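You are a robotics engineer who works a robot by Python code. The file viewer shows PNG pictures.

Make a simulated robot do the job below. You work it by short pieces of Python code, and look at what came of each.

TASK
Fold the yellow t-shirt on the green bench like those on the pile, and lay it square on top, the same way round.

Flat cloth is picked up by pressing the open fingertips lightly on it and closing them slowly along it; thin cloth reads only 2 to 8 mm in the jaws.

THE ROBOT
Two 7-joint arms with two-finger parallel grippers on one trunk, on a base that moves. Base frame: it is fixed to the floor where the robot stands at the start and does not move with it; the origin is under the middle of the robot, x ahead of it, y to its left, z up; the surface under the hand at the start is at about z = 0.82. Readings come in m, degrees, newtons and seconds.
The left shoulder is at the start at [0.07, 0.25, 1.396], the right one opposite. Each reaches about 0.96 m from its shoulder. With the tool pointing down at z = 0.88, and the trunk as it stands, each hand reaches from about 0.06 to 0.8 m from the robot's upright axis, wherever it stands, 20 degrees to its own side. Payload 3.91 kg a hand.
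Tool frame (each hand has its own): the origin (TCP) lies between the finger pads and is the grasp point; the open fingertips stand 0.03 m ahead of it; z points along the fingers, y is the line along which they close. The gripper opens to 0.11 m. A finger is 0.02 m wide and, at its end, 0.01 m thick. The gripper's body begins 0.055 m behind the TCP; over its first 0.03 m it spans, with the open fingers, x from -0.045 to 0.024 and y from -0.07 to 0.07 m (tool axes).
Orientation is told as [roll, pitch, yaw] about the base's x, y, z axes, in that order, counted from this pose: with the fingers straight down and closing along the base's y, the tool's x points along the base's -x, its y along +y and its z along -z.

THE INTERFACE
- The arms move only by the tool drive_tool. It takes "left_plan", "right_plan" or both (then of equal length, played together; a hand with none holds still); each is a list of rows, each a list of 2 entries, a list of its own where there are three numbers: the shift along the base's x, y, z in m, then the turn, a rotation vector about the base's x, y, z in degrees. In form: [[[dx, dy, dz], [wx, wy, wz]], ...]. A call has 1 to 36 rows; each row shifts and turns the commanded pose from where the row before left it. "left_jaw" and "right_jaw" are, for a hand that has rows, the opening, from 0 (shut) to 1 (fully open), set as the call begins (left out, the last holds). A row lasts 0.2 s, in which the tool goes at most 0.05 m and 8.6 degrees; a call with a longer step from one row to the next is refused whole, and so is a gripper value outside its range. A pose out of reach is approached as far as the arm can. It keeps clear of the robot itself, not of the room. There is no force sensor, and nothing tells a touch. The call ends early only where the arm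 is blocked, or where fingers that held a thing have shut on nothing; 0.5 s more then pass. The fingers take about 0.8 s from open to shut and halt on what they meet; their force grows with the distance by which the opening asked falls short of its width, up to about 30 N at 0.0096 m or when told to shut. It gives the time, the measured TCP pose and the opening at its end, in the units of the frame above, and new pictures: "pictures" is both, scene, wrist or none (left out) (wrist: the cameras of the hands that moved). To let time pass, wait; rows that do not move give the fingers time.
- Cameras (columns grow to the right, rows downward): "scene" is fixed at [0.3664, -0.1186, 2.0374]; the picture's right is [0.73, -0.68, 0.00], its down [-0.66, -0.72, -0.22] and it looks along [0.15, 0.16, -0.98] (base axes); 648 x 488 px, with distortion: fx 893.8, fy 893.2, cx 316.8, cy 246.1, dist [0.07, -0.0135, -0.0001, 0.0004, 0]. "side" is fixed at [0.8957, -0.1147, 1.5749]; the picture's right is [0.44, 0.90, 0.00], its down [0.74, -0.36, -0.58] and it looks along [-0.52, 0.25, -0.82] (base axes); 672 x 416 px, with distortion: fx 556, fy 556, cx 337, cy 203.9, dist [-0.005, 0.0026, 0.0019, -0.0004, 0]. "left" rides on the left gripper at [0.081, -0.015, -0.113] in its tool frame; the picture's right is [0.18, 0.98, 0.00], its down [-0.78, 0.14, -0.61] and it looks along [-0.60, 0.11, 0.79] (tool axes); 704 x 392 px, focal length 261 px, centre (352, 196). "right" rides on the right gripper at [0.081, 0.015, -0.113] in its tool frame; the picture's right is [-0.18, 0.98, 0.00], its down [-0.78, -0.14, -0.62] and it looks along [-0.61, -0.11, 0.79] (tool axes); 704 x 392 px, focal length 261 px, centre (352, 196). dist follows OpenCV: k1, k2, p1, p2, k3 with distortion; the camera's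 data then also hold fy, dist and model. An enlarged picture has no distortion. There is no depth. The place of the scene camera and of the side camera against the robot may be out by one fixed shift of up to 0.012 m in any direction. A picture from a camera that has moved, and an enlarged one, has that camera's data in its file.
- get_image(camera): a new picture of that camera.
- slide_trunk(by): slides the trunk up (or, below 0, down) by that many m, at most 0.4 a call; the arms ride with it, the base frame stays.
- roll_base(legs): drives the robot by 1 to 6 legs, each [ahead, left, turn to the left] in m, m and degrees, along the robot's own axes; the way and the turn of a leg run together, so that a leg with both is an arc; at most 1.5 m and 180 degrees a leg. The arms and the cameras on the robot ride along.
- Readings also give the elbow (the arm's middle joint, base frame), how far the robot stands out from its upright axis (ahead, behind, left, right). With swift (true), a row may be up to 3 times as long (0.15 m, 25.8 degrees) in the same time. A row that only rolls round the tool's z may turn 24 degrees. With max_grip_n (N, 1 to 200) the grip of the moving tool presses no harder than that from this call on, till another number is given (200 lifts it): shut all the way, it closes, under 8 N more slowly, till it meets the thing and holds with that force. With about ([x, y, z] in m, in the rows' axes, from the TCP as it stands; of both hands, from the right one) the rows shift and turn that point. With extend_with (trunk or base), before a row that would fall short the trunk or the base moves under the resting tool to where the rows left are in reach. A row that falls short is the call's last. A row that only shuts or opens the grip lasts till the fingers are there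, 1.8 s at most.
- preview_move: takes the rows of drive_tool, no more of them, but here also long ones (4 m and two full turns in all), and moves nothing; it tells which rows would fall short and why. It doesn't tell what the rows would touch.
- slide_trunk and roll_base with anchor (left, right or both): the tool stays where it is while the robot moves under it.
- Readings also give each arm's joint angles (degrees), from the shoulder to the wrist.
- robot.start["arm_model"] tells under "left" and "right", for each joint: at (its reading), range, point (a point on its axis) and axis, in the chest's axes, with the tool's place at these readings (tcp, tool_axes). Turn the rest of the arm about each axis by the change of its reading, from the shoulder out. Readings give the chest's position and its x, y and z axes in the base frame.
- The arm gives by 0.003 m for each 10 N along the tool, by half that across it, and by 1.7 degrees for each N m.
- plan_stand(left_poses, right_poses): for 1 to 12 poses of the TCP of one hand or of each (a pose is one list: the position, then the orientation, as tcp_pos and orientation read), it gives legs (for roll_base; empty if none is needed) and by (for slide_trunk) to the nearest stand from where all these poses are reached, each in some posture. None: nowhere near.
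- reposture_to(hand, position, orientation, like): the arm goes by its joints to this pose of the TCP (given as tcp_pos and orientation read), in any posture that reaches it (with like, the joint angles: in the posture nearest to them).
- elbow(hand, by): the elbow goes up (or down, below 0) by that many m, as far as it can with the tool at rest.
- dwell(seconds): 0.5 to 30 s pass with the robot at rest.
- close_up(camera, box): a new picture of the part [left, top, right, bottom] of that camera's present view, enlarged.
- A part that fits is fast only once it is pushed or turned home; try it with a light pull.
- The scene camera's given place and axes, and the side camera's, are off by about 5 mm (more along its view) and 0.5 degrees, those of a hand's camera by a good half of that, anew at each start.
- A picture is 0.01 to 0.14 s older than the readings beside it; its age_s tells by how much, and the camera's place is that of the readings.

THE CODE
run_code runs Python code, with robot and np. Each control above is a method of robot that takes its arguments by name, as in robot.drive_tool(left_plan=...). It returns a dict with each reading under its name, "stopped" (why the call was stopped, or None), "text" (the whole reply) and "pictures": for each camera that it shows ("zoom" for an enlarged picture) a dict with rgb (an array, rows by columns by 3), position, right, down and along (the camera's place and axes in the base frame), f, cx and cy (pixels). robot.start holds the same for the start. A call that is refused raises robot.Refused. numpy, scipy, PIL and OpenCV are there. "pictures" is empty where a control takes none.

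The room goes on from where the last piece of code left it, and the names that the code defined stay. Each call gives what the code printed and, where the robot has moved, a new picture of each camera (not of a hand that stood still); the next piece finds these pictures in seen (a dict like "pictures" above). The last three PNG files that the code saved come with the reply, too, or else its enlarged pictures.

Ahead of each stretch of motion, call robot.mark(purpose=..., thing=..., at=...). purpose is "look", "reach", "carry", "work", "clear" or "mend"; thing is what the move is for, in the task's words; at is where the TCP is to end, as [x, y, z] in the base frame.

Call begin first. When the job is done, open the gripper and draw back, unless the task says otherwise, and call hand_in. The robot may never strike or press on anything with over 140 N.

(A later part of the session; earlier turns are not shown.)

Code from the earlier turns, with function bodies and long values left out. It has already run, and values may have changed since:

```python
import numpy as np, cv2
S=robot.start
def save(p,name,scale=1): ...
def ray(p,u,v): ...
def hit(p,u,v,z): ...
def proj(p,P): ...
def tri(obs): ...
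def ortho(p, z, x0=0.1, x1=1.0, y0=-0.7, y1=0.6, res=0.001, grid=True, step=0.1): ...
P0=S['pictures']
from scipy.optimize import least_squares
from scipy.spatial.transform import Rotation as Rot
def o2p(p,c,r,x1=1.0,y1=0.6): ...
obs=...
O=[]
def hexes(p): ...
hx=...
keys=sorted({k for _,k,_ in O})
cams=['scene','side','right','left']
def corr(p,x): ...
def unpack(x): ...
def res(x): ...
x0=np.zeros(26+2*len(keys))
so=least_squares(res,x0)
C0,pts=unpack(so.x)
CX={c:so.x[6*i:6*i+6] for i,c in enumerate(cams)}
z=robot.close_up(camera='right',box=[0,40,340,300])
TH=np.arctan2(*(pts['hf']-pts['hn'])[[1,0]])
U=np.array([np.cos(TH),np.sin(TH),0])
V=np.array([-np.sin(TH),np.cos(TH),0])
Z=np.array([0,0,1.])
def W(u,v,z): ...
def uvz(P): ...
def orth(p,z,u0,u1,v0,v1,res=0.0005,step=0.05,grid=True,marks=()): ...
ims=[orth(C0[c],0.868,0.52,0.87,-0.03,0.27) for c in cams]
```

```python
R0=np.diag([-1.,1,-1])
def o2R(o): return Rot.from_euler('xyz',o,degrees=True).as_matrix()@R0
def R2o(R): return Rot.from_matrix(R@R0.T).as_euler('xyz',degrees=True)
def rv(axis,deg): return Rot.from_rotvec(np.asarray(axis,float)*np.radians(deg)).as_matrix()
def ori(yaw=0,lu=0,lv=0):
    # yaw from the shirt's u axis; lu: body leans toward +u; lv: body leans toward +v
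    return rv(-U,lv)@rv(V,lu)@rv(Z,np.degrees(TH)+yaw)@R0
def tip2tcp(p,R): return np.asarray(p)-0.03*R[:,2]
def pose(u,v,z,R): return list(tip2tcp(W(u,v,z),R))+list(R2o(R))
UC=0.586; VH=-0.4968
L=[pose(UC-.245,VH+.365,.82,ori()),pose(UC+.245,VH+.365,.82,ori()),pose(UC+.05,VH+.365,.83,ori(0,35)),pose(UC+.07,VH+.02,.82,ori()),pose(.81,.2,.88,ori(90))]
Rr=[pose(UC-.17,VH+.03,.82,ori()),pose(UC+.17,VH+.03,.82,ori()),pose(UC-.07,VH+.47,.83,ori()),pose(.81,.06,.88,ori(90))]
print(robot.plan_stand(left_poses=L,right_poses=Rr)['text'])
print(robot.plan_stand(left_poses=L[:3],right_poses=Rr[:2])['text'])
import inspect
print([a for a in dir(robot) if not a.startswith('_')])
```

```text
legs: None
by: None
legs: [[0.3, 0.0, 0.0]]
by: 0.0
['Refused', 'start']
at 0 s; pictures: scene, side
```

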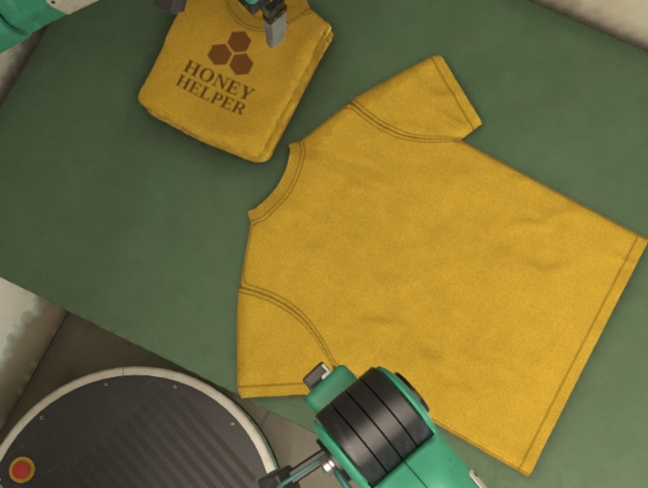

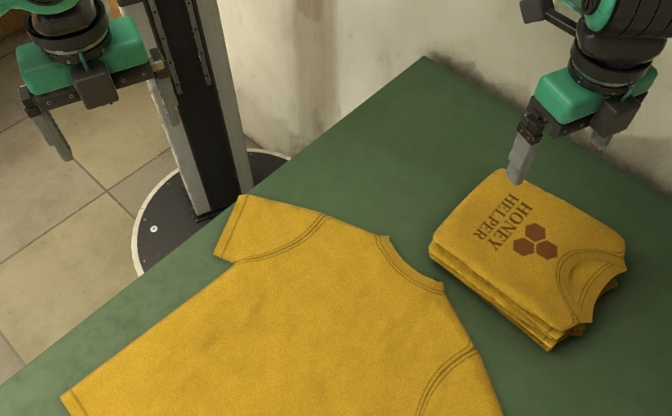

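```python
AM=S['arm_model']
def fk(h,q):
    m=AM[h]; R=np.eye(3); t=np.zeros(3); P=[]
    for i in range(7):
        p=np.array(m['point'][i]); a=np.array(m['axis'][i]); a=a/np.linalg.norm(a)
        P.append(R@p+t)
        th=np.radians(q[i]-m['at'][i]); K=np.array([[0,-a[2],a[1]],[a[2],0,-a[0]],[-a[1],a[0],0]])
        Ri=np.eye(3)+np.sin(th)*K+(1-np.cos(th))*K@K
        t=R@(p-Ri@p)+t; R=R@Ri
    return R@np.array(m['tcp'])+t, R@np.array(m['tool_axes']).T, np.array(P)
def ik(h,pos,R,stand,q0,w=2e-5):
    cp,cR=stand; p=cR.T@(np.asarray(pos)-cp); Rc=cR.T@R
    rg=np.array(AM[h]['range'],float); lo,hi=rg[:,0]+1,rg[:,1]-1
    q0=np.clip(q0,lo+.01,hi-.01)
    def f(q):
        a,b,_=fk(h,q); return np.r_[a-p,0.3*Rot.from_matrix(b@Rc.T).as_rotvec(),w*(q-q0)]
    s=least_squares(f,q0,bounds=(lo,hi),max_nfev=60); e=f(s.x)
    P=fk(h,s.x)[2]@cR.T+cp
    return s.x,np.linalg.norm(e[:6]),P
def stand(u,v,z,hd=0): return W(u,v,z),rv(Z,np.degrees(TH)+hd)
def chk(h,poses,st,q):
    for (u,v,z,R) in poses:
        q,e,P=ik(h,tip2tcp(W(u,v,z),R),R,st,np.array(q,float))
        print(h,(round(u,2),round(v,2),z),'err %.3f'%e,q.round(0),'elb',uvz(P[3]).round(2))
    return q
for st in [stand(.08,-.27,1.26),stand(.12,-.27,1.28)]:
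    print('--')
    chk('left',[(.6,-.05,1.0,ori()),(.341,-.13,.82,ori()),(.49,-.13,.95,ori(0,15)),(.63,-.13,.83,ori(0,35)),(.831,-.13,.82,ori()),(.68,-.13,.95,ori(0,-25)),(.54,-.13,.83,ori(0,-45)),(.656,-.477,.82,ori()),(.656,-.477,.82,ori(-45)),(.656,-.03,.83,ori(0,0,30))],st,S['left_joint angles'])
    chk('right',[(.45,-.42,1.0,ori()),(.416,-.467,.82,ori()),(.49,-.467,.88,ori(0,15)),(.56,-.467,.83,ori(0,35)),(.756,-.467,.82,ori()),(.68,-.467,.88,ori(0,-25)),(.61,-.467,.83,ori(0,-45)),(.516,-.477,.82,ori(0,-20)),(.516,-.03,.83,ori(0,-20,30))],st,S['right_joint angles'])
```

```text
--
left (0.6, -0.05, 1.0) err 0.000 [  52.   40.  -47.  113.   68. -114.   57.] elb [0.4  0.23 1.08]
left (0.34, -0.13, 0.82) err 0.000 [  21.   41.  -69.  138.   35. -104.   80.] elb [0.27 0.23 0.97]
left (0.49, -0.13, 0.95) err 0.000 [  49.   35.  -58.  119.   78. -114.   75.] elb [0.41 0.19 1.05]
left (0.63, -0.13, 0.83) err 0.000 [  54.   19.  -64.   65.   78. -113.   44.] elb [0.46 0.09 1.04]
left (0.83, -0.13, 0.82) err 0.000 [ 64.  11. -68.  44.  61. -83.  30.] elb [0.51 0.04 1.1 ]
left (0.68, -0.13, 0.95) err 0.000 [ 54.  35. -64. 111.  42. -93.  63.] elb [0.43 0.19 1.07]
left (0.54, -0.13, 0.83) err 0.000 [ 32.  42. -80. 127.  -6. -84.  83.] elb [0.31 0.23 1.  ]
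left (0.66, -0.48, 0.82) err 0.000 [ 51. -21. -58.  48.  33. -93.  56.] elb [ 0.44 -0.18  1.04]
left (0.66, -0.48, 0.82) err 0.000 [ 54. -19. -64.  48.  40. -91.  13.] elb [ 0.45 -0.17  1.05]
left (0.66, -0.03, 0.83) err 0.000 [ 23.  28. -17.  90.  62. -95.  20.] elb [0.3  0.16 0.94]
right (0.45, -0.42, 1.0) err 0.000 [  73.   45.  -80.  136. -100.   97.  -90.] elb [ 0.43 -0.79  1.18]
right (0.42, -0.47, 0.82) err 0.000 [  55.   53.  -95.  132. -128.   81.  -97.] elb [ 0.36 -0.83  1.11]
right (0.49, -0.47, 0.88) err 0.000 [  64.   48.  -86.  117.  -99.   90. -112.] elb [ 0.4  -0.8   1.14]
right (0.56, -0.47, 0.83) err 0.000 [  62.   35.  -85.   84.  -85.  100. -130.] elb [ 0.44 -0.73  1.1 ]
right (0.76, -0.47, 0.82) err 0.000 [  67.   29.  -86.   71. -106.   78. -137.] elb [ 0.48 -0.7   1.13]
right (0.68, -0.47, 0.88) err 0.000 [  62.   45.  -83.  109. -136.   74. -112.] elb [ 0.41 -0.79  1.12]
right (0.61, -0.47, 0.83) err 0.025 [  95.   27. -146.  120. -163.   66.  -48.] elb [ 0.51 -0.69  1.28]
right (0.52, -0.48, 0.82) err 0.000 [  97.   34. -146.  127. -146.   54.  -62.] elb [ 0.48 -0.74  1.29]
right (0.52, -0.03, 0.83) err 0.048 [  50.  -22.  -90.   68. -153.  114. -101.] elb [ 0.42 -0.35  1.03]
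--
left (0.6, -0.05, 1.0) err 0.000 [  46.   42.  -45.  120.   67. -114.   60.] elb [0.41 0.24 1.08]
left (0.34, -0.13, 0.82) err 0.000 [  14.   41.  -71.  139.   27. -102.   80.] elb [0.27 0.23 0.98]
left (0.49, -0.13, 0.95) err 0.000 [  43.   36.  -57.  124.   75. -114.   78.] elb [0.42 0.2  1.04]
left (0.63, -0.13, 0.83) err 0.000 [  48.   21.  -62.   73.   76. -113.   48.] elb [0.48 0.11 1.04]
left (0.83, -0.13, 0.82) err 0.000 [ 59.  16. -66.  56.  57. -85.  36.] elb [0.52 0.07 1.09]
left (0.68, -0.13, 0.95) err 0.000 [ 49.  36. -62. 117.  37. -94.  65.] elb [0.44 0.2  1.07]
left (0.54, -0.13, 0.83) err 0.000 [ 26.  42. -81. 128. -13. -84.  85.] elb [0.32 0.23 1.  ]
left (0.66, -0.48, 0.82) err 0.000 [ 45. -19. -59.  56.  29. -95.  59.] elb [ 0.46 -0.17  1.02]
left (0.66, -0.48, 0.82) err 0.000 [ 49. -17. -66.  56.  38. -93.  18.] elb [ 0.47 -0.15  1.04]
left (0.66, -0.03, 0.83) err 0.000 [ 16.  29. -15.  96.  61. -94.  21.] elb [0.3  0.17 0.95]
right (0.45, -0.42, 1.0) err 0.000 [  70.   45.  -83.  142. -104.   97.  -85.] elb [ 0.47 -0.79  1.18]
right (0.42, -0.47, 0.82) err 0.000 [  52.   53.  -99.  134. -135.   80.  -93.] elb [ 0.39 -0.83  1.12]
right (0.49, -0.47, 0.88) err 0.000 [  61.   50.  -88.  122. -102.   87. -108.] elb [ 0.43 -0.81  1.15]
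right (0.56, -0.47, 0.83) err 0.000 [  59.   38.  -86.   90.  -87.   96. -127.] elb [ 0.47 -0.75  1.11]
right (0.76, -0.47, 0.82) err 0.000 [  65.   33.  -87.   78. -109.   76. -132.] elb [ 0.5  -0.72  1.14]
right (0.68, -0.47, 0.88) err 0.000 [  59.   47.  -85.  114. -140.   74. -107.] elb [ 0.43 -0.8   1.13]
right (0.61, -0.47, 0.83) err 0.038 [  92.   25. -146.  122. -163.   72.  -46.] elb [ 0.55 -0.68  1.28]
right (0.52, -0.48, 0.82) err 0.000 [  92.   35. -146.  130. -153.   59.  -57.] elb [ 0.52 -0.74  1.28]
right (0.52, -0.03, 0.83) err 0.048 [  46.  -22.  -92.   70. -154.  114.  -98.] elb [ 0.45 -0.35  1.03]
at 0 s; pictures: none, as the robot has not moved
```

```python
def fam(h,pos,R,st,branch):
    # sample solutions over elbow swivel; branch = sign of joint 6
    out=[]
    for q3 in (-10,-35,-60,-85,-110,-135):
        q0=np.array([50,30,q3,90,(60 if branch<0 else -120),(-90 if branch<0 else 90),(50 if branch<0 else -110)],float)
        q,e,P=ik(h,pos,R,st,q0,w=np.array([1,1,20,1,1,1,1])*2e-6)
        if e<0.001 and np.sign(q[5])==branch:
            rg=np.array(AM[h]['range']); out.append((round(float(np.minimum(q-rg[:,0],rg[:,1]-q).min())),q.round(0).astype(int).tolist(),uvz(P[3]).round(2).tolist()))
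    return out
def show(h,u,v,z,R,st,brs=(1,-1)):
    for b in brs:
        f=fam(h,tip2tcp(W(u,v,z),R),R,st,b)
        print(h,(u,v,z),'br',b,len(f),max(f) if f else None)
st=stand(.09,-.27,1.28)
show('right',.61,-.467,.83,ori(0,-45),st); show('right',.61,-.467,.83,ori(0,-35),st)
show('right',.516,-.477,.82,ori(-90,0,-30),st); show('right',.516,-.03,.83,ori(-90,0,-25),st)
show('right',.516,-.477,.82,ori(90,0,-30),st); show('right',.516,-.03,.83,ori(90,0,-25),st)
show('left',.656,-.477,.82,ori(-90,0,30),st,(-1,)); show('left',.656,-.03,.83,ori(-90,0,30),st,(-1,))
st=stand(.09,-.12,1.28,10)
show('right',.516,-.03,.83,ori(-90,0,-25),st);show('right',.516,-.03,.83,ori(0,-20,0),st);show('right',.6,.05,1.15,ori(0,-20,-20),st);show('right',.81,.06,.88,ori(0,-10,-20),st);show('right',.81,.06,.88,ori(90,-10,-20),st)
show('left',.656,-.03,.83,ori(-90,0,30),st,(-1,));show('left',.6,.19,1.15,ori(0,-20,20),st,(-1,));show('left',.8,.2,.88,ori(0,-10,10),st,(-1,))
```

```text
right (0.61, -0.467, 0.83) br 1 0 None
right (0.61, -0.467, 0.83) br -1 6 (25, [62, 47, -110, 119, 2, -70, 103], [0.4, -0.8, 1.14])
right (0.61, -0.467, 0.83) br 1 6 (3, [86, 37, -135, 118, -161, 61, -64], [0.48, -0.75, 1.25])
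right (0.61, -0.467, 0.83) br -1 6 (26, [67, 47, -110, 118, 18, -67, 97], [0.42, -0.8, 1.16])
right (0.516, -0.477, 0.82) br 1 6 (30, [69, 61, -110, 114, -94, 36, -44], [0.35, -0.86, 1.2])
right (0.516, -0.477, 0.82) br -1 6 (30, [69, 61, -110, 114, 86, -36, 136], [0.35, -0.86, 1.2])
right (0.516, -0.03, 0.83) br 1 6 (22, [50, -1, -85, 86, -127, 67, -6], [0.46, -0.49, 1.03])
right (0.516, -0.03, 0.83) br -1 6 (15, [29, -8, -60, 86, 32, -84, 155], [0.35, -0.44, 0.94])
right (0.516, -0.477, 0.82) br 1 0 None
right (0.516, -0.477, 0.82) br -1 6 (30, [69, 61, -110, 114, 86, -36, -44], [0.35, -0.86, 1.2])
right (0.516, -0.03, 0.83) br 1 6 (6, [93, -17, -135, 86, -91, 21, -164], [0.53, -0.39, 1.29])
right (0.516, -0.03, 0.83) br -1 6 (22, [51, -1, -85, 86, 53, -67, -6], [0.47, -0.49, 1.03])
left (0.656, -0.477, 0.82) br -1 6 (23, [58, 0, -85, 66, 73, -55, -28], [0.5, -0.04, 1.07])
left (0.656, -0.03, 0.83) br -1 6 (54, [59, 53, -85, 90, 99, -54, -64], [0.38, 0.29, 1.15])
right (0.516, -0.03, 0.83) br 1 6 (33, [71, 28, -110, 111, -123, 46, 14], [0.56, -0.47, 1.16])
right (0.516, -0.03, 0.83) br -1 6 (20, [10, 8, -35, 111, 29, -95, 144], [0.29, -0.38, 0.89])
right (0.516, -0.03, 0.83) br 1 6 (28, [70, 13, -110, 110, -136, 84, -62], [0.57, -0.36, 1.14])
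right (0.516, -0.03, 0.83) br -1 6 (31, [70, 13, -110, 110, 44, -84, 118], [0.57, -0.36, 1.14])
right (0.6, 0.05, 1.15) br 1 6 (34, [118, 14, -110, 110, -94, 56, -66], [0.55, -0.37, 1.46])
right (0.6, 0.05, 1.15) br -1 6 (34, [118, 14, -110, 110, 86, -56, 114], [0.55, -0.37, 1.46])
right (0.81, 0.06, 0.88) br 1 6 (30, [70, 7, -85, 57, -107, 59, -119], [0.57, -0.32, 1.15])
right (0.81, 0.06, 0.88) br -1 6 (30, [70, 7, -85, 57, 73, -59, 61], [0.57, -0.32, 1.15])
right (0.81, 0.06, 0.88) br 1 0 None
right (0.81, 0.06, 0.88) br -1 6 (30, [70, 7, -85, 57, 73, -59, -29], [0.57, -0.32, 1.15])
left (0.656, -0.03, 0.83) br -1 6 (48, [60, 25, -85, 82, 87, -58, -50], [0.4, 0.34, 1.1])
left (0.6, 0.19, 1.15) br -1 6 (27, [114, 60, -110, 117, 101, -58, 48], [0.25, 0.5, 1.36])
left (0.8, 0.2, 0.88) br -1 6 (49, [71, 28, -85, 61, 83, -66, 23], [0.42, 0.36, 1.17])
at 0 s; pictures: none, as the robot has not moved
```

```python
b=np.array(S['robot x, y, heading']); tgt=W(.085,-.27,0)[:2]-b[:2]; th=TH-np.radians(b[2])
c,s=np.cos(np.radians(b[2])),np.sin(np.radians(b[2])); tl=np.array([[c,s],[-s,c]])@tgt
M=np.array([[np.sin(th),-(1-np.cos(th))],[1-np.cos(th),np.sin(th)]])/th
leg=np.linalg.solve(M,tl); print(leg,np.degrees(th))
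robot.mark(purpose='reach',thing='yellow t-shirt, near sleeve and hem corner',at=W(.341,-.13,.85).tolist())
r=robot.roll_base(legs=[[float(leg[0]),float(leg[1]),float(np.degrees(th))]]); print(r['text'])
b=r['robot x, y, heading']; print(uvz([b[0],b[1],0]))
```

```text
[ 0.1239 -0.2513] 17.41296705225564
t: 2.6
left_tcp_pos: [0.6741, 0.2364, 1.116]
left_orientation: [-0.2, -0.3, 17.6]
left_grip_width: 0.1101
left_joint angles: [44.1, 31.2, -30.2, 92.2, 48.2, -115.4, 30.2]
left_elbow: [0.3351, 0.295, 1.1589]
right_tcp_pos: [0.5828, -0.2515, 1.1358]
right_orientation: [0.1, -0.2, 17.4]
right_grip_width: 0.1101
right_joint angles: [70.6, 44.1, -82.0, 132.8, -104.4, 95.1, -93.1]
right_elbow: [0.6501, -0.6153, 1.2991]
trunk travel left (down, up): [-0.831, 0.109]
robot x, y, heading: [0.1592, -0.2302, 17.7]
stands out: [0.68, 0.29, 0.53, 0.59]
chest position: [0.1638, -0.228, 1.3958]
chest axes: [[0.9549, 0.297, -0.0038], [-0.297, 0.9549, 0.0], [0.0036, 0.0011, 1.0]]
[ 0.0821 -0.2676  0.    ]
at 3 s; pictures: scene, right, left, side
```

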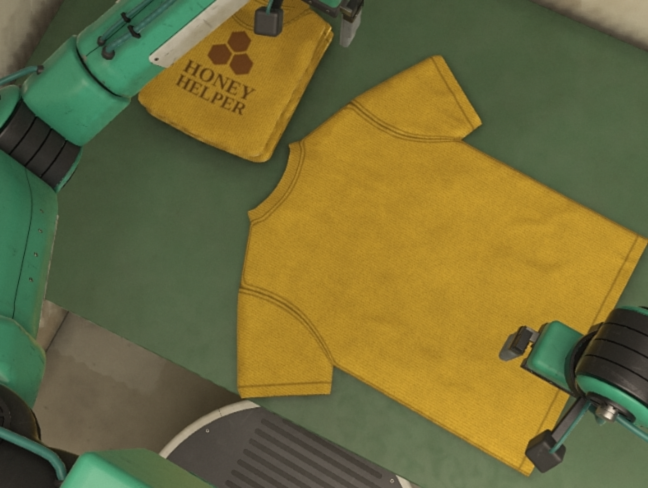

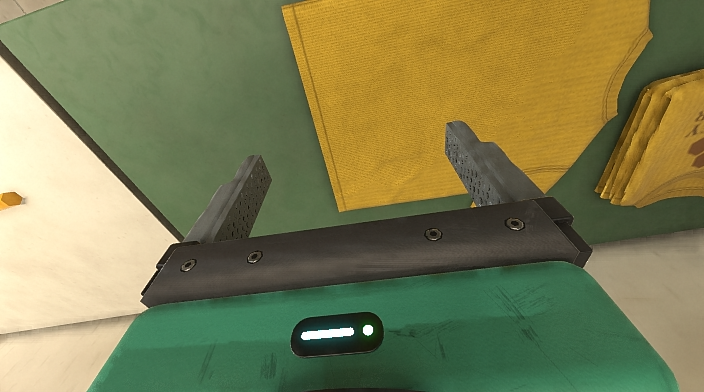

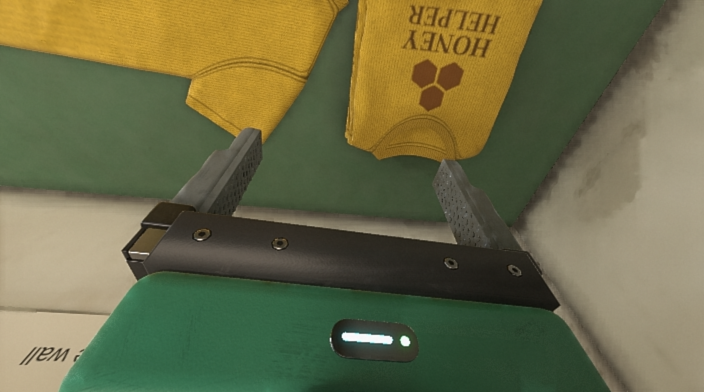

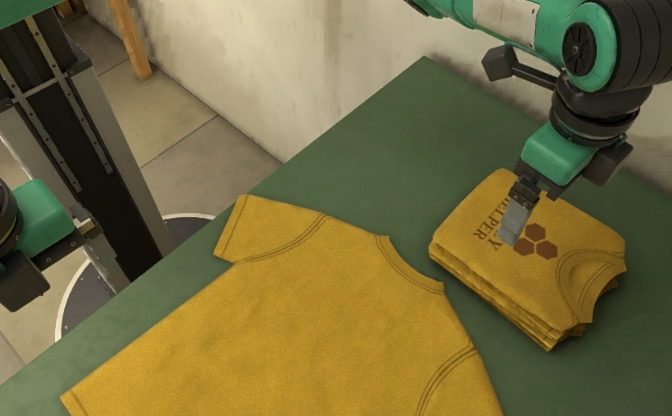

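```python
P1=dict(seen)
z=robot.close_up(camera='left',box=[0,280,200,392]); save(z['pictures']['zoom']['rgb'][::-1,::-1].copy(),'a.png',1.3)
mk=[uvz(pts[k]) for k in keys if k not in('h1','h2','h3')]
save(orth(P1['right'],.82,.28,.92,-.56,.06,res=.0008,marks=mk),'b.png')
save(orth(P1['left'],.82,.6,1.1,-.5,.45,res=.0008,marks=mk),'c.png')
```

```text
at 3 s; pictures: a.png, b.png, c.png
```

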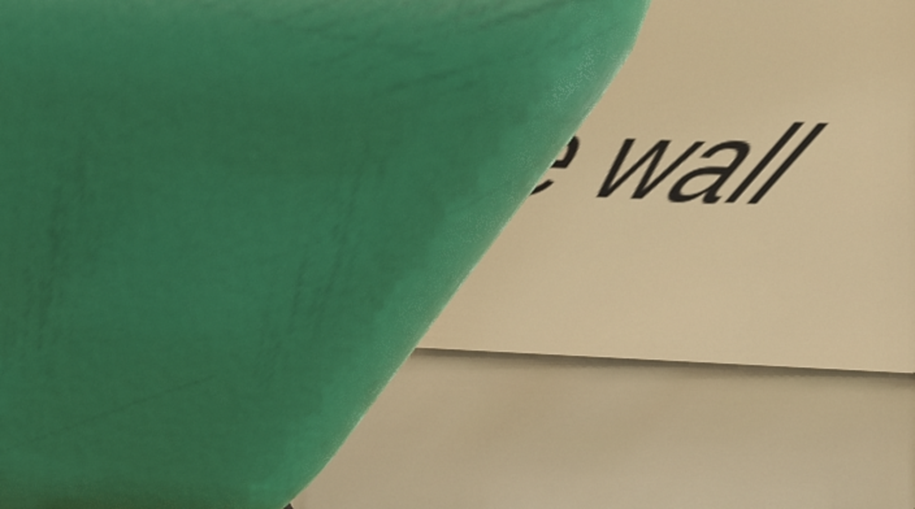

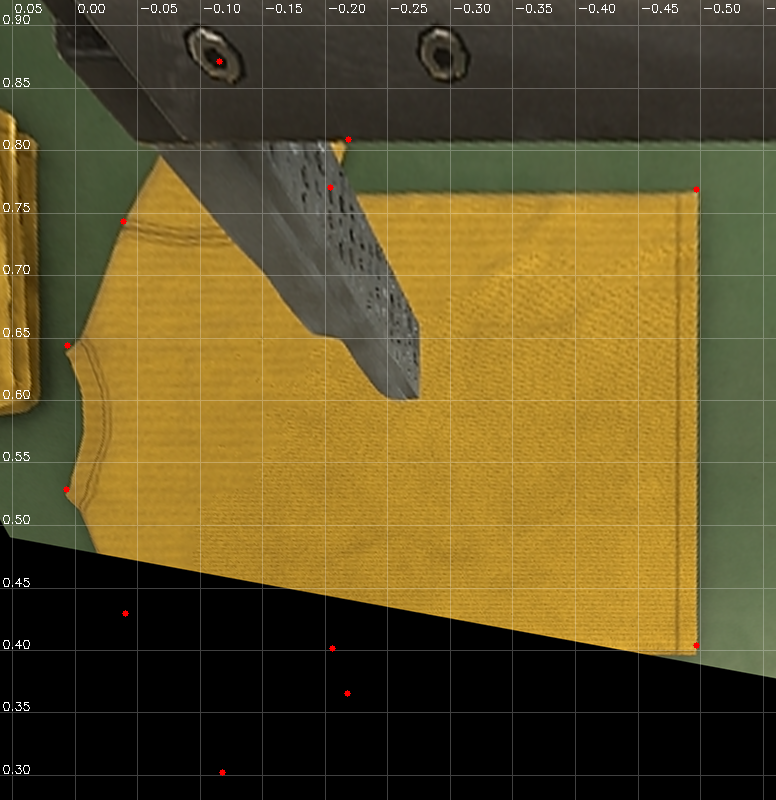

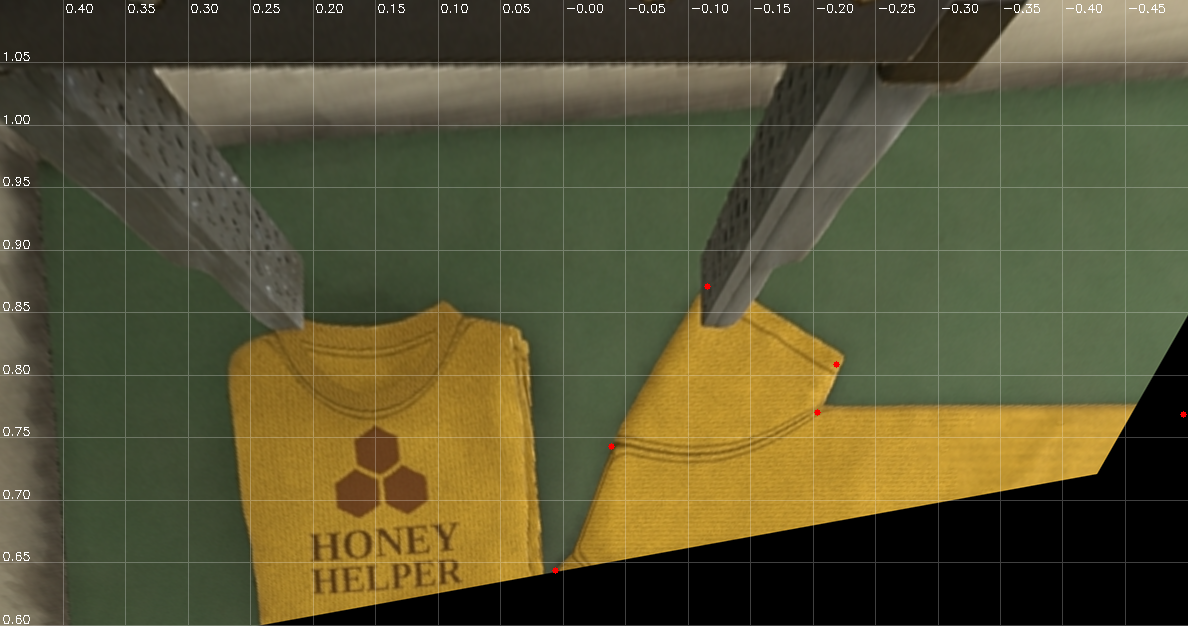

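```python
from scipy.spatial.transform import Slerp
from scipy.interpolate import PchipInterpolator
cmd={}
def sync(r,hands=('left','right')):
    for h in hands: cmd[h]=(np.array(r[h+'_tcp_pos'],float),o2R(r[h+'_orientation']))
sync(r); last=r
def tip(h): p,R=cmd[h]; return uvz(p+0.03*R[:,2])
def mtip(r,h): return uvz(np.array(r[h+'_tcp_pos'])+0.03*o2R(r[h+'_orientation'])[:,2])
def interp(h,wps,n,ease=True,ts=None):
    # wps: list of (u,v,z,R) of the fingertips; gives n TCP poses
    P=np.array([tip(h)]+[w[:3] for w in wps],float); Rs=[cmd[h][1]]+[w[3] for w in wps]
    if ts is None:
        d=[max(np.linalg.norm(P[i+1]-P[i]),0.25*np.linalg.norm(Rot.from_matrix(Rs[i+1]@Rs[i].T).as_rotvec()),1e-5) for i in range(len(wps))]
        ts=np.r_[0,np.cumsum(d)]
    ts=np.array(ts,float)/ts[-1]; s=np.arange(1,n+1)/n
    if ease: s=0.5*s+0.5*(1-np.cos(np.pi*s))/2
    s=np.clip(s,0,1)
    Q=PchipInterpolator(ts,P)(s); RR=Slerp(ts,Rot.from_matrix(np.array(Rs)))(s).as_matrix()
    return [(tip2tcp(W(*q),R),R) for q,R in zip(Q,RR)]
def rows(h,poses):
    p,R=cmd[h]; out=[]
    for q,Q in poses:
        out.append([(q-p).tolist(),np.degrees(Rot.from_matrix(Q@R.T).as_rotvec()).tolist()]); p,R=q,Q
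    return out
def report(r):
    print('t',r['t'],'stopped',r['stopped'])
    for h in('left','right'):
        m=mtip(r,h); print(' ',h,'tip',m,'d(mm)',((m-tip(h))*1000).round(1),'w',r[h+'_grip_width'],'elb',uvz(np.array(r[h+'_elbow'])).round(2),np.round(r[h+'_joint angles']).astype(int).tolist())
def go(L=None,R=None,n=None,lj=None,rj=None,preview=False,ease=True,ts=None,quiet=False,**kw):
    global last
    hs={h:w for h,w in(('left',L),('right',R)) if w is not None}
    m=n or 1
    while True:
        ps={h:interp(h,w,m,ease,ts) for h,w in hs.items()}; rw={h:rows(h,ps[h]) for h in hs}
        if all(np.linalg.norm(a)<=0.049 and np.linalg.norm(b)<=8.4 for x in rw.values() for a,b in x): break
        m+=1
    args={h+'_plan':rw[h] for h in hs}
    if preview:
        print(m,'rows:',robot.preview_move(**args)['text']); return
    if lj is not None: args['left_jaw']=lj/0.11
    if rj is not None: args['right_jaw']=rj/0.11
    r=robot.drive_tool(**args,**kw); last=r
    if r['stopped']:
        print(r['text']); sync(r,hs)
    else:
        for h in hs: cmd[h]=ps[h][-1]
    if not quiet: report(r)
    return r
Lw=[(.42,-.11,.97,ori(22)),(.331,-.139,.855,ori(32))]; Rw=[(.425,-.455,.96,ori()),(.412,-.464,.855,ori())]
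go(Lw,Rw,preview=True)
go(Lw+[(.331,-.139,.82,ori(32)),(.49,-.139,.96,ori(0,15)),(.65,-.139,.835,ori(-32,35))],Rw+[(.412,-.464,.82,ori()),(.49,-.444,.89,ori(0,15)),(.56,-.444,.83,ori(0,35))],preview=True)
```

```text
13 rows: every row is in reach
33 rows: every row is in reach
at 3 s; pictures: scene, side
```

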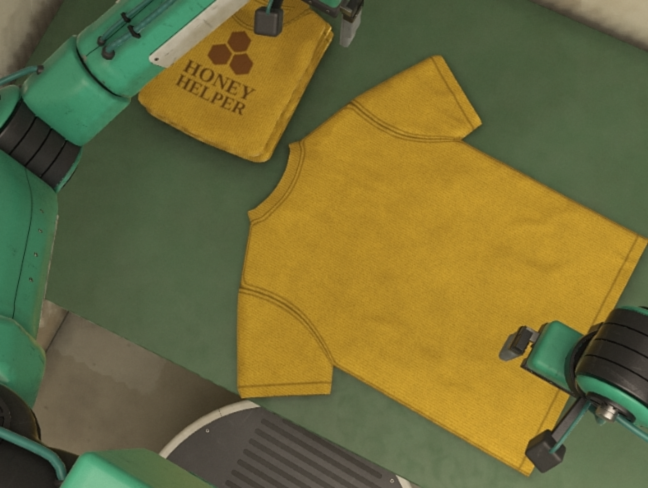

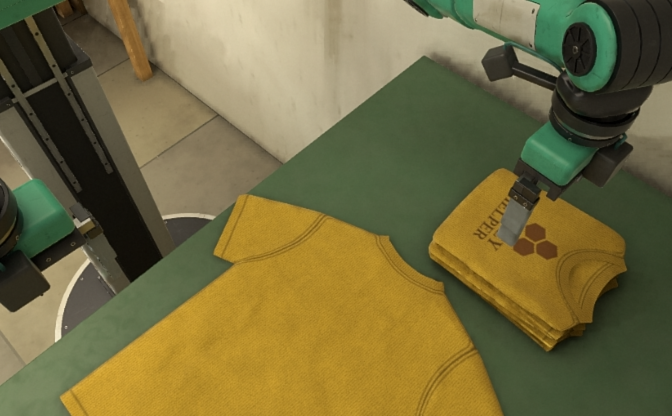

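```python
robot.mark(purpose='reach',thing='yellow t-shirt, near sleeve and hem corner',at=W(.331,-.139,.85).tolist())
r=go(Lw,Rw,lj=.038,rj=.038,pictures='both'); P2=r['pictures']
save(np.hstack([orth(P2['left'],.821,.27,.47,-.26,-.03,res=.0004,marks=mk,step=.02),orth(P2['right'],.821,.35,.55,-.56,-.36,res=.0004,marks=mk,step=.02)]),'a.png')
```

```text
t 6.2 stopped None
  left tip [ 0.33   -0.1387  0.8563] d(mm) [-1.   0.3  1.3] w 0.0378 elb [0.24 0.22 1.08] [14, 39, -73, 127, 24, -92, 109]
  right tip [ 0.4111 -0.4643  0.8563] d(mm) [-0.9 -0.3  1.3] w 0.0384 elb [ 0.35 -0.81  1.2 ] [46, 49, -99, 121, -138, 73, -98]
Traceback (most recent call last):
  File "code14", line 4, in <module>
    save(np.hstack([orth(P2['left'],.821,.27,.47,-.26,-.03,res=.0004,marks=mk,step=.02),orth(P2['right'],.821,.35,.55,-.56,-.36,res=.0004,marks=mk,step=.02)]),'a.png')
         ~~~~~~~~~^^^^^^^^^^^^^^^^^^^^^^^^^^^^^^^^^^^^^^^^^^^^^^^^^^^^^^^^^^^^^^^^^^^^^^^^^^^^^^^^^^^^^^^^^^^^^^^^^^^^^^^^^^^^^^^^^^^^^^^^^^^^^^^^^^^^^^^^^^^^
ValueError: all the input array dimensions except for the concatenation axis must match exactly, but along dimension 0, the array at index 0 has size 500 and the array at index 1 has size 501
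at 6 s; pictures: scene, right, left, side
```

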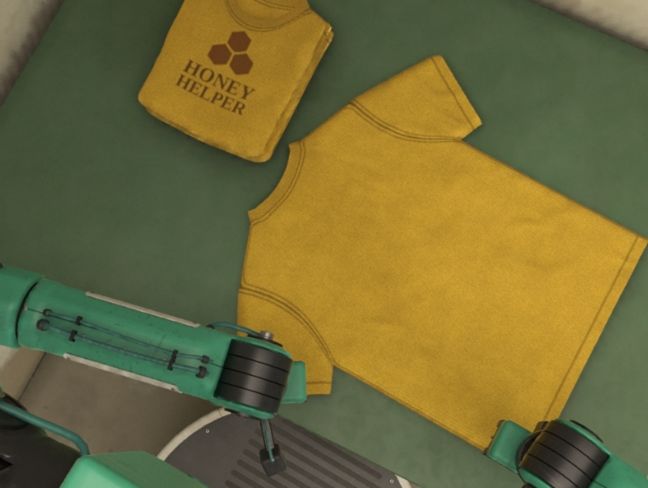

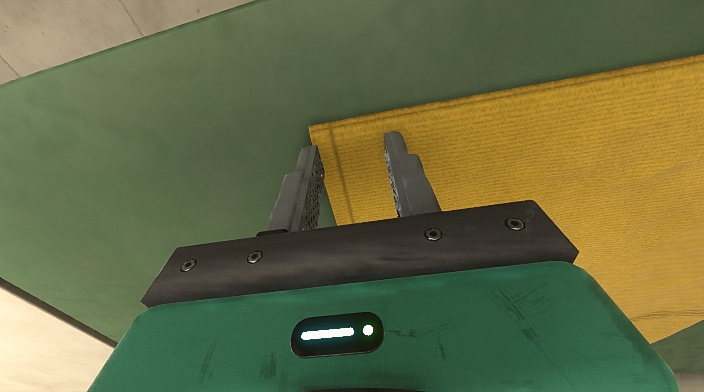

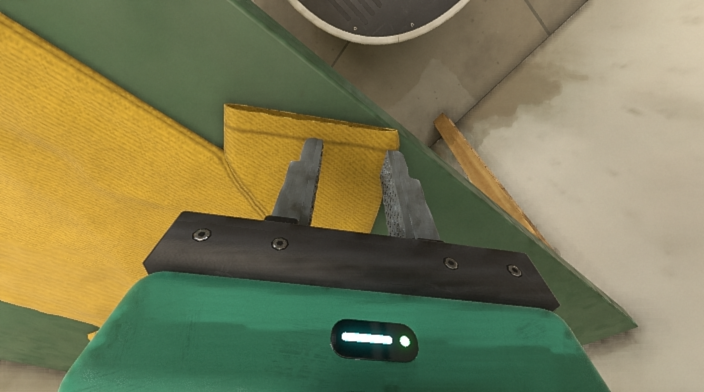

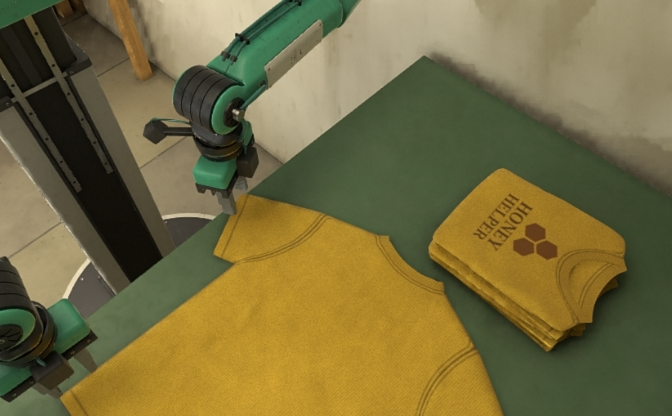

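```python
def hs_(*ims):
    H=max(i.shape[0] for i in ims); return np.hstack([np.pad(i,((0,H-i.shape[0]),(0,4),(0,0))) for i in ims])
def feet(h,w,at=None):
    p,R=cmd[h]; t=p+0.03*R[:,2] if at is None else W(*at); out=[]
    for s in(-1,1):
        for dy in(w/2,w/2+.01):
            for dx in(-.01,.01): out.append(uvz(t+s*dy*R[:,1]+dx*R[:,0]))
    return out
save(hs_(orth(P2['left'],.821,.27,.47,-.26,-.03,res=.0004,marks=mk+feet('left',.038),step=.02),orth(P2['right'],.821,.35,.55,-.56,-.36,res=.0004,marks=mk+feet('right',.038),step=.02)),'a.png')
# fingertips in the hand pictures
def ov(h,p,w,r):
    im=cv2.resize(p['rgb'][100:260,250:470],None,fx=3,fy=3,interpolation=cv2.INTER_CUBIC)
    R=o2R(r[h+'_orientation']); t=np.array(r[h+'_tcp_pos'])+.03*R[:,2]
    for s in(-1,1):
        for dy in(w/2,w/2+.01):
            for dx in(-.01,.01):
                u,v=proj(p,t+s*dy*R[:,1]+dx*R[:,0]); cv2.circle(im,(int((u-250+.5)*3),int((v-100+.5)*3)),2,(255,0,0),-1)
    return im
save(hs_(ov('left',P2['left'],.038,r),ov('right',P2['right'],.038,r)),'b.png')
```

```text
at 6 s; pictures: a.png, b.png
```

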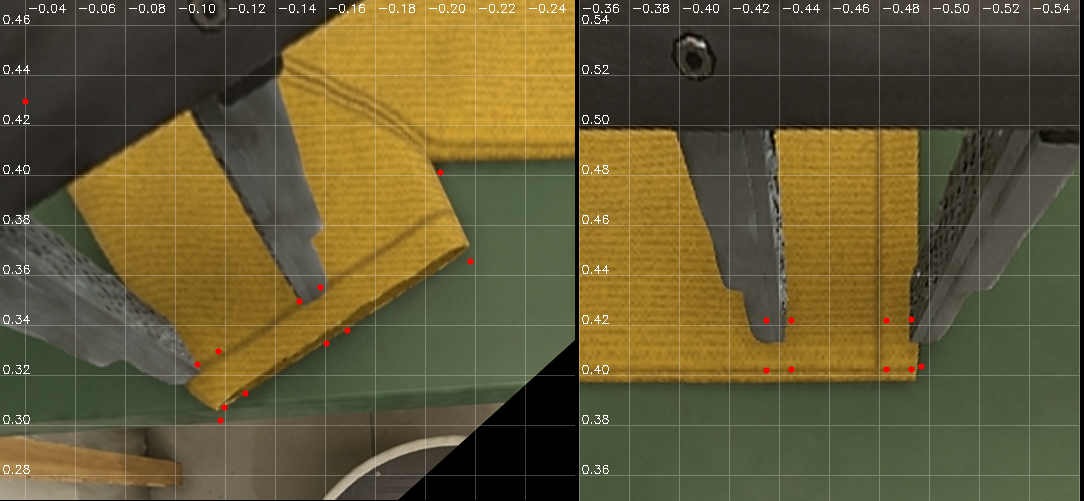

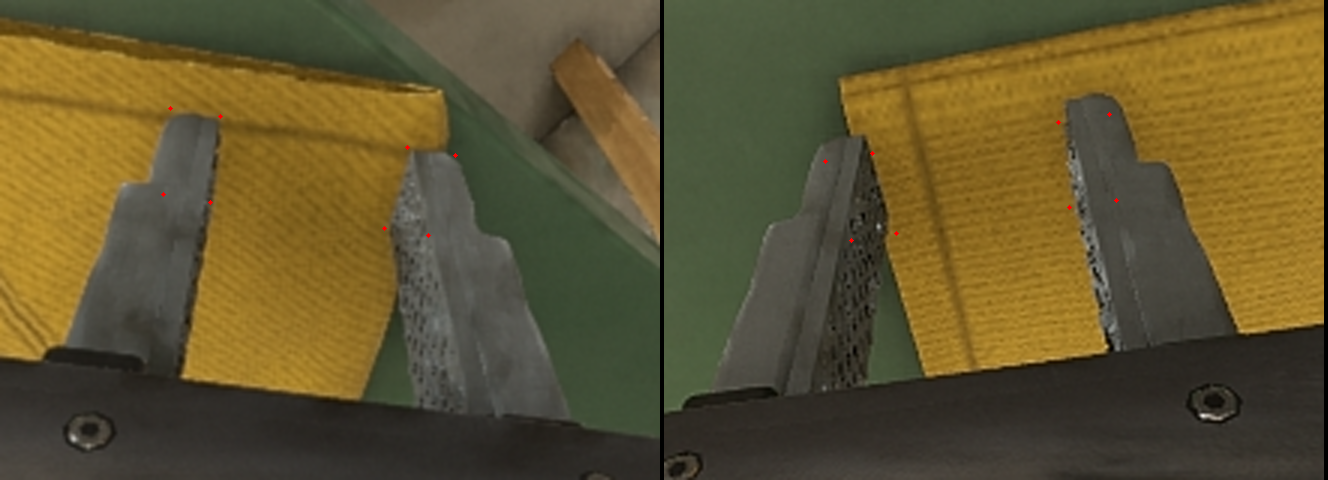

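```python
r=go([(.335,-.138,.8195,ori(32))],[(.413,-.463,.8195,ori())],n=4,pictures='wrist')
```

```text
t 7.7 stopped None
  left tip [ 0.3337 -0.1385  0.8236] d(mm) [-1.3 -0.5  4.1] w 0.0376 elb [0.23 0.22 1.08] [13, 39, -74, 121, 22, -87, 107]
  right tip [ 0.4119 -0.463   0.8235] d(mm) [-1.1  0.   4. ] w 0.0381 elb [ 0.35 -0.8   1.19] [44, 47, -100, 116, -141, 70, -98]
at 8 s; pictures: scene, right, left, side
```

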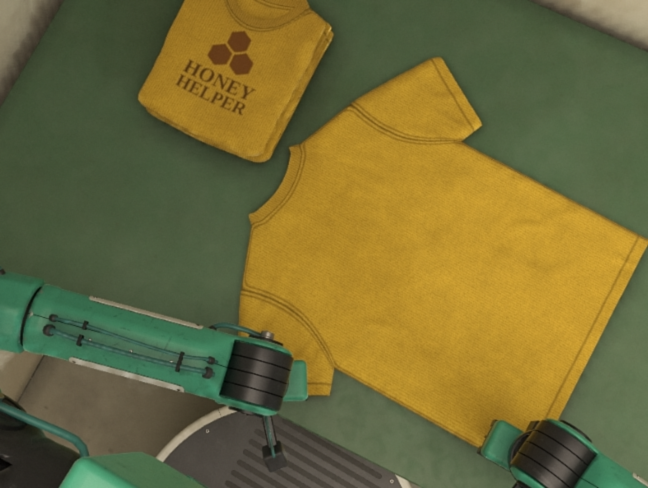

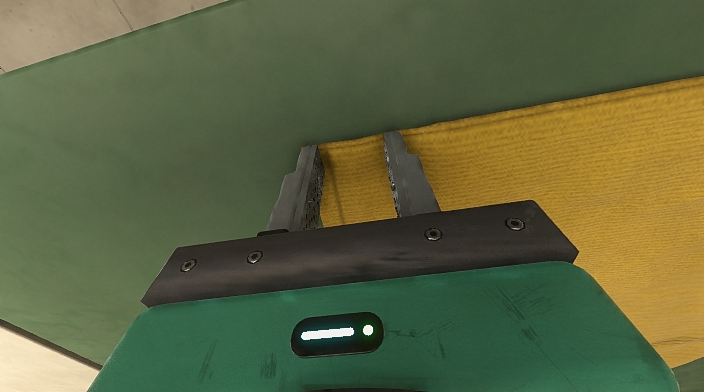

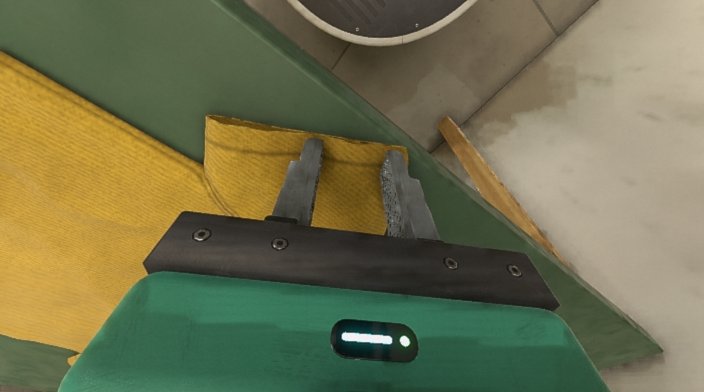

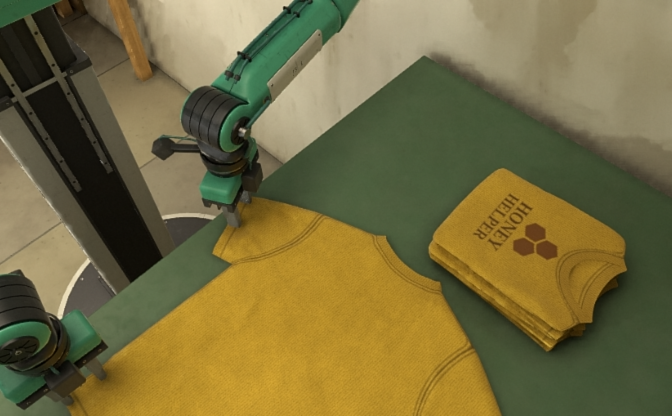

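```python
def pinch(dl=None,dr=None,ws=(.031,.024,.017,.010,0),w0=.038,grip=25,dz=0.0):
    st={h:(tip(h),cmd[h][1],np.array(d)) for h,d in(('left',dl),('right',dr)) if d is not None}
    for i,w in enumerate(ws):
        f=(w0-w)/w0; a={h:[(t[0]+f*d[0],t[1]+f*d[1],t[2]+dz,R)] for h,(t,R,d) in st.items()}
        r=go(a.get('left'),a.get('right'),n=1,lj=w if 'left' in a else None,rj=w if 'right' in a else None,quiet=True,max_grip_n=grip)
        print(r['t'],w,[(r[h+'_grip_width'],round((mtip(r,h)-tip(h))[2]*1000,1)) for h in st])
        if r['stopped']: break
    return r
def zoomw(h,name=None,box=(250,90,470,230)):
    z=robot.close_up(camera=h,box=list(box))['pictures']['zoom']
    if name: save(z,name)
    return z['rgb']
robot.mark(purpose='work',thing='yellow t-shirt, pinch near sleeve and hem corner',at=W(.339,-.145,.85).tolist())
r=pinch((.004,-.007),(0,.012),dz=.0006)
r=go([(*tip('left'),cmd['left'][1])],[(*tip('right'),cmd['right'][1])],n=1)
save(hs_(zoomw('left'),zoomw('right')),'a.png')
```

```text
8.4 0.031 [(0.0306, np.float64(3.5)), (0.031, np.float64(3.5))]
9.2 0.024 [(0.0237, np.float64(3.6)), (0.0242, np.float64(3.2))]
10.4 0.017 [(0.0178, np.float64(3.6)), (0.0155, np.float64(3.4))]
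11.3 0.01 [(0.0098, np.float64(3.7)), (0.0102, np.float64(3.6))]
12.1 0 [(0.0038, np.float64(3.8)), (0.003, np.float64(3.4))]
t 12.4 stopped None
  left tip [ 0.3383 -0.1449  0.8239] d(mm) [-0.7  0.1  3.8] w 0.0038 elb [0.24 0.21 1.08] [14, 38, -74, 121, 23, -87, 108]
  right tip [ 0.412  -0.4511  0.8235] d(mm) [-1.  -0.1  3.4] w 0.003 elb [ 0.35 -0.79  1.18] [44, 46, -99, 116, -140, 70, -98]
at 12 s; pictures: scene, right, left, side, a.png
```

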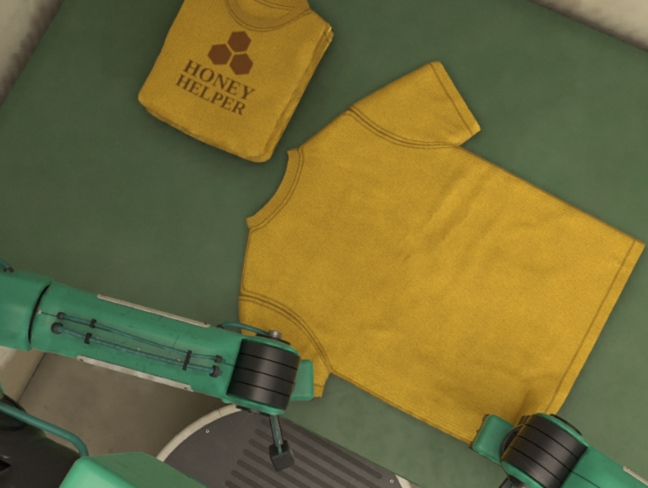

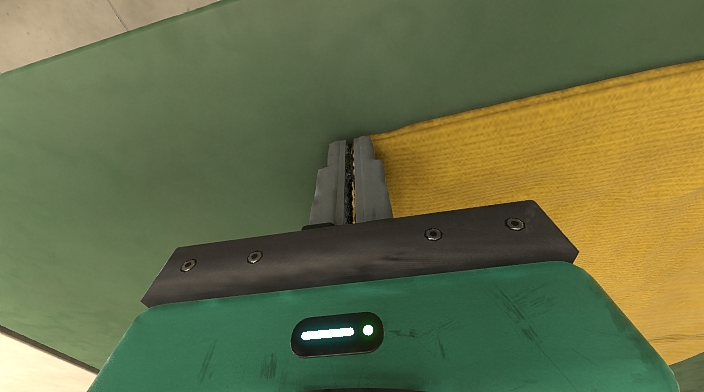

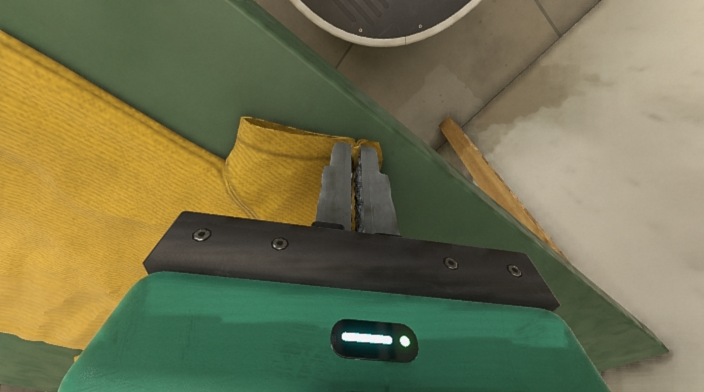

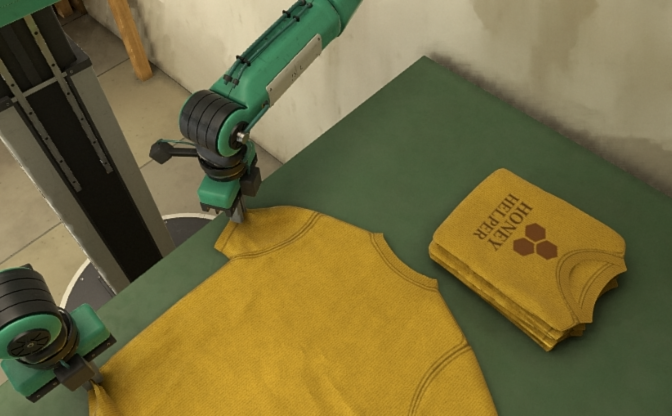

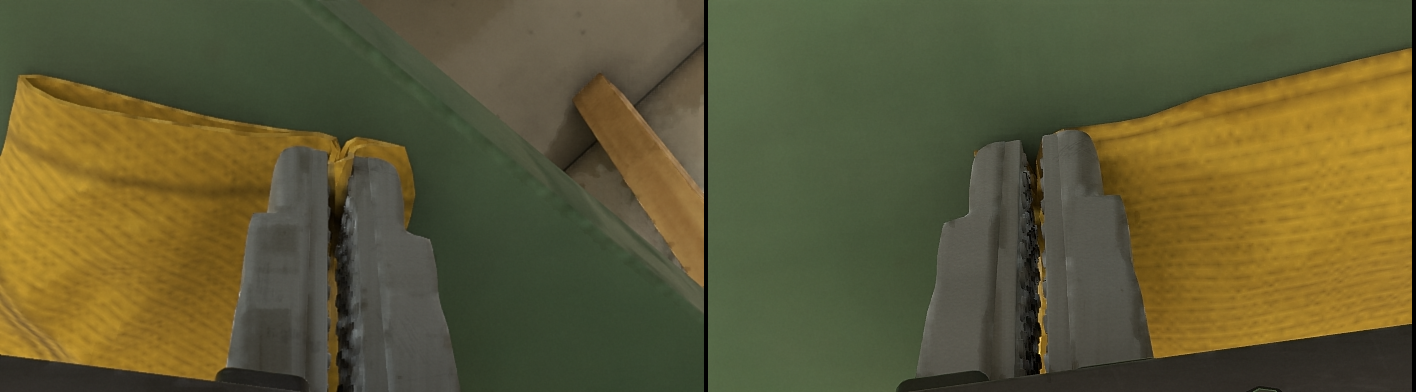

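```python
def fixed(c): return corr(robot.get_image(camera=c)['pictures'][c],CX[c])
def top(name='a.png',z=.823,box=(.28,.92,-.56,.06),res=.0008,marks=None,c='scene'):
    im=orth(fixed(c),z,*box,res=res,marks=mk if marks is None else marks)
    if name: save(im,name)
    return im
save(hs_(top(None),top(None,c='side')),'a.png')
z=robot.close_up(camera='side',box=[40,180,340,416]); save(z['pictures']['zoom'],'b.png',1.5)
```

```text
at 12 s; pictures: a.png, b.png
```

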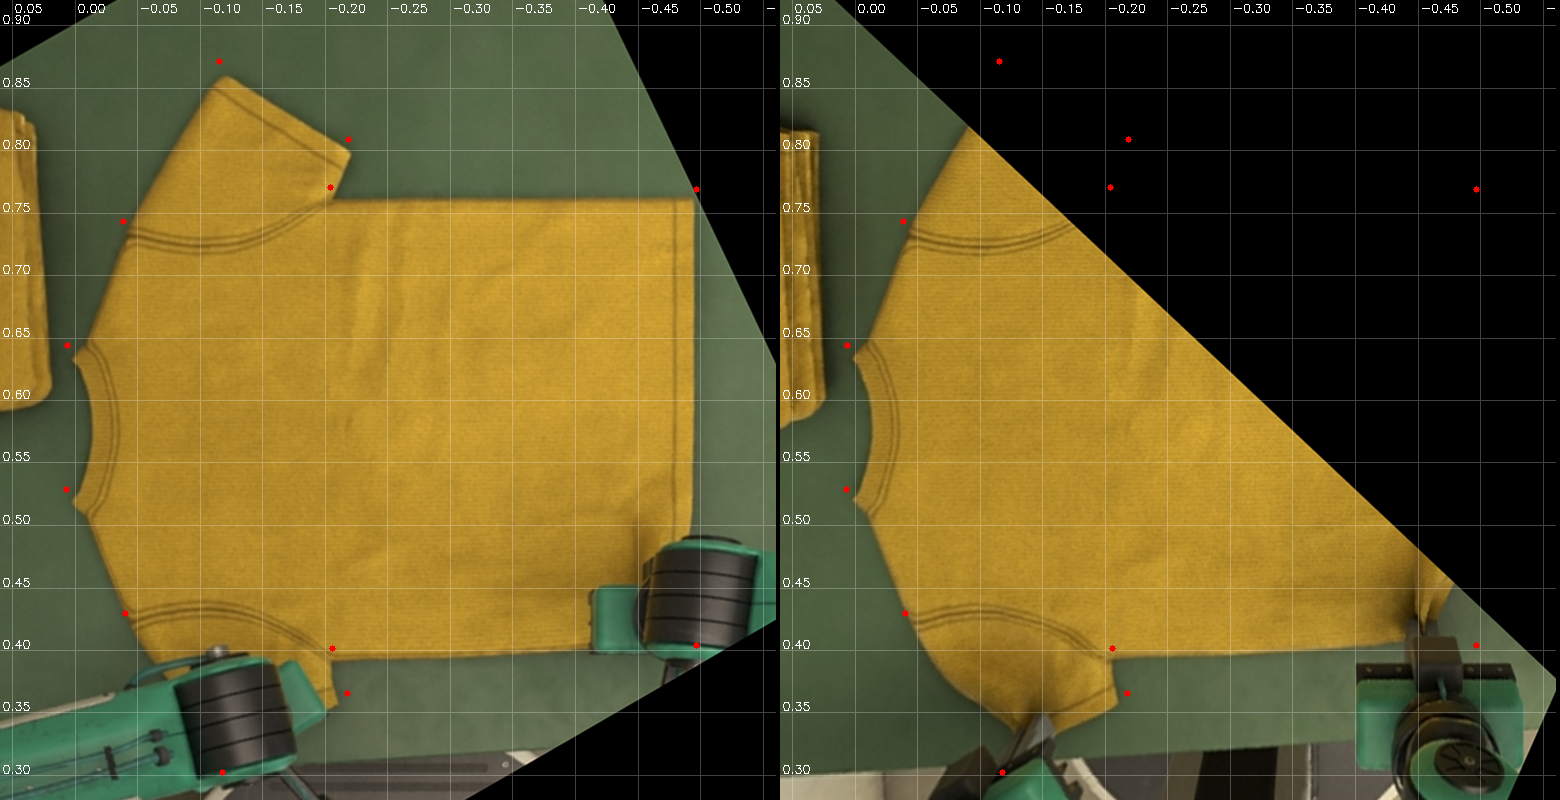

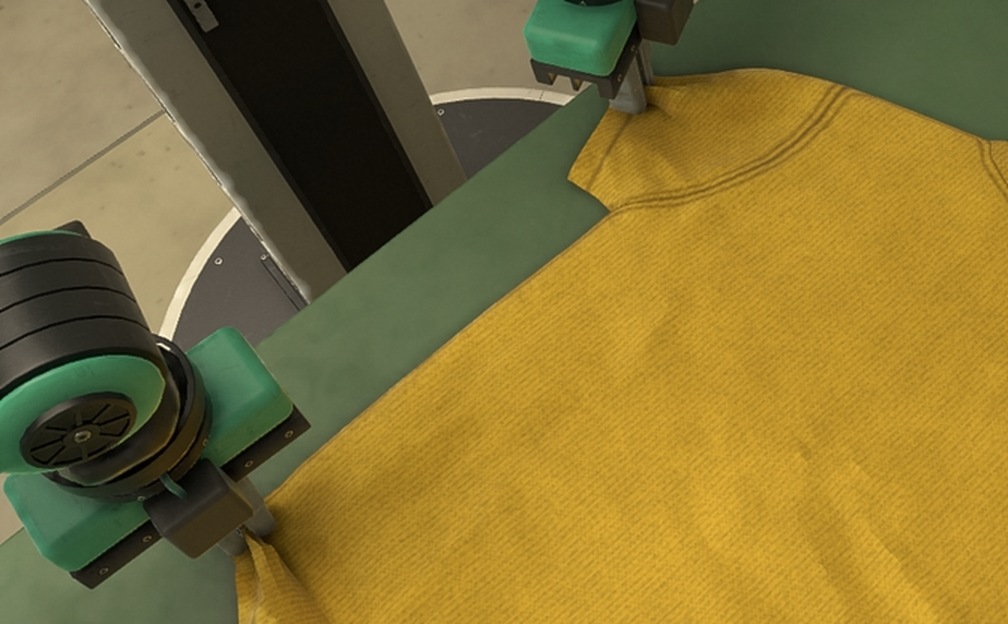

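```python
def arc(p0,p1,H,Rf,k=8,pw=1.25):
    out=[]
    for i in range(1,k+1):
        t=i/k; ph=np.pi*t; s=0.6*(1-np.cos(ph))/2+0.4*t
        p=np.array(p0)*(1-s)+np.array(p1)*s; p[2]+=H*np.sin(ph)
        out.append((*p,Rf(t)))
    return out
La=arc(tip('left'),(.610,-.143,.836),.112,lambda t:ori(32-64*t,35*t))
Ra=arc(tip('right'),(.536,-.455,.834),.052,lambda t:ori(0,35*t))
robot.mark(purpose='work',thing='yellow t-shirt, fold near side in',at=tip2tcp(W(*La[-1][:3]),La[-1][3]).tolist())
r=go(La,Ra,n=16,ts=np.arange(9),pictures='wrist')
save(hs_(top(None),top(None,c='side')),'a.png')
```

```text
t 16.2 stopped None
  left tip [ 0.6087 -0.1432  0.8375] d(mm) [-1.3 -0.2  1.5] w 0.0038 elb [0.45 0.07 1.14] [49, 15, -72, 55, 76, -100, 6]
  right tip [ 0.5341 -0.455   0.8355] d(mm) [-1.9  0.   1.5] w 0.003 elb [ 0.44 -0.7   1.19] [54, 30, -91, 75, -91, 88, -135]
at 16 s; pictures: scene, right, left, side, a.png
```

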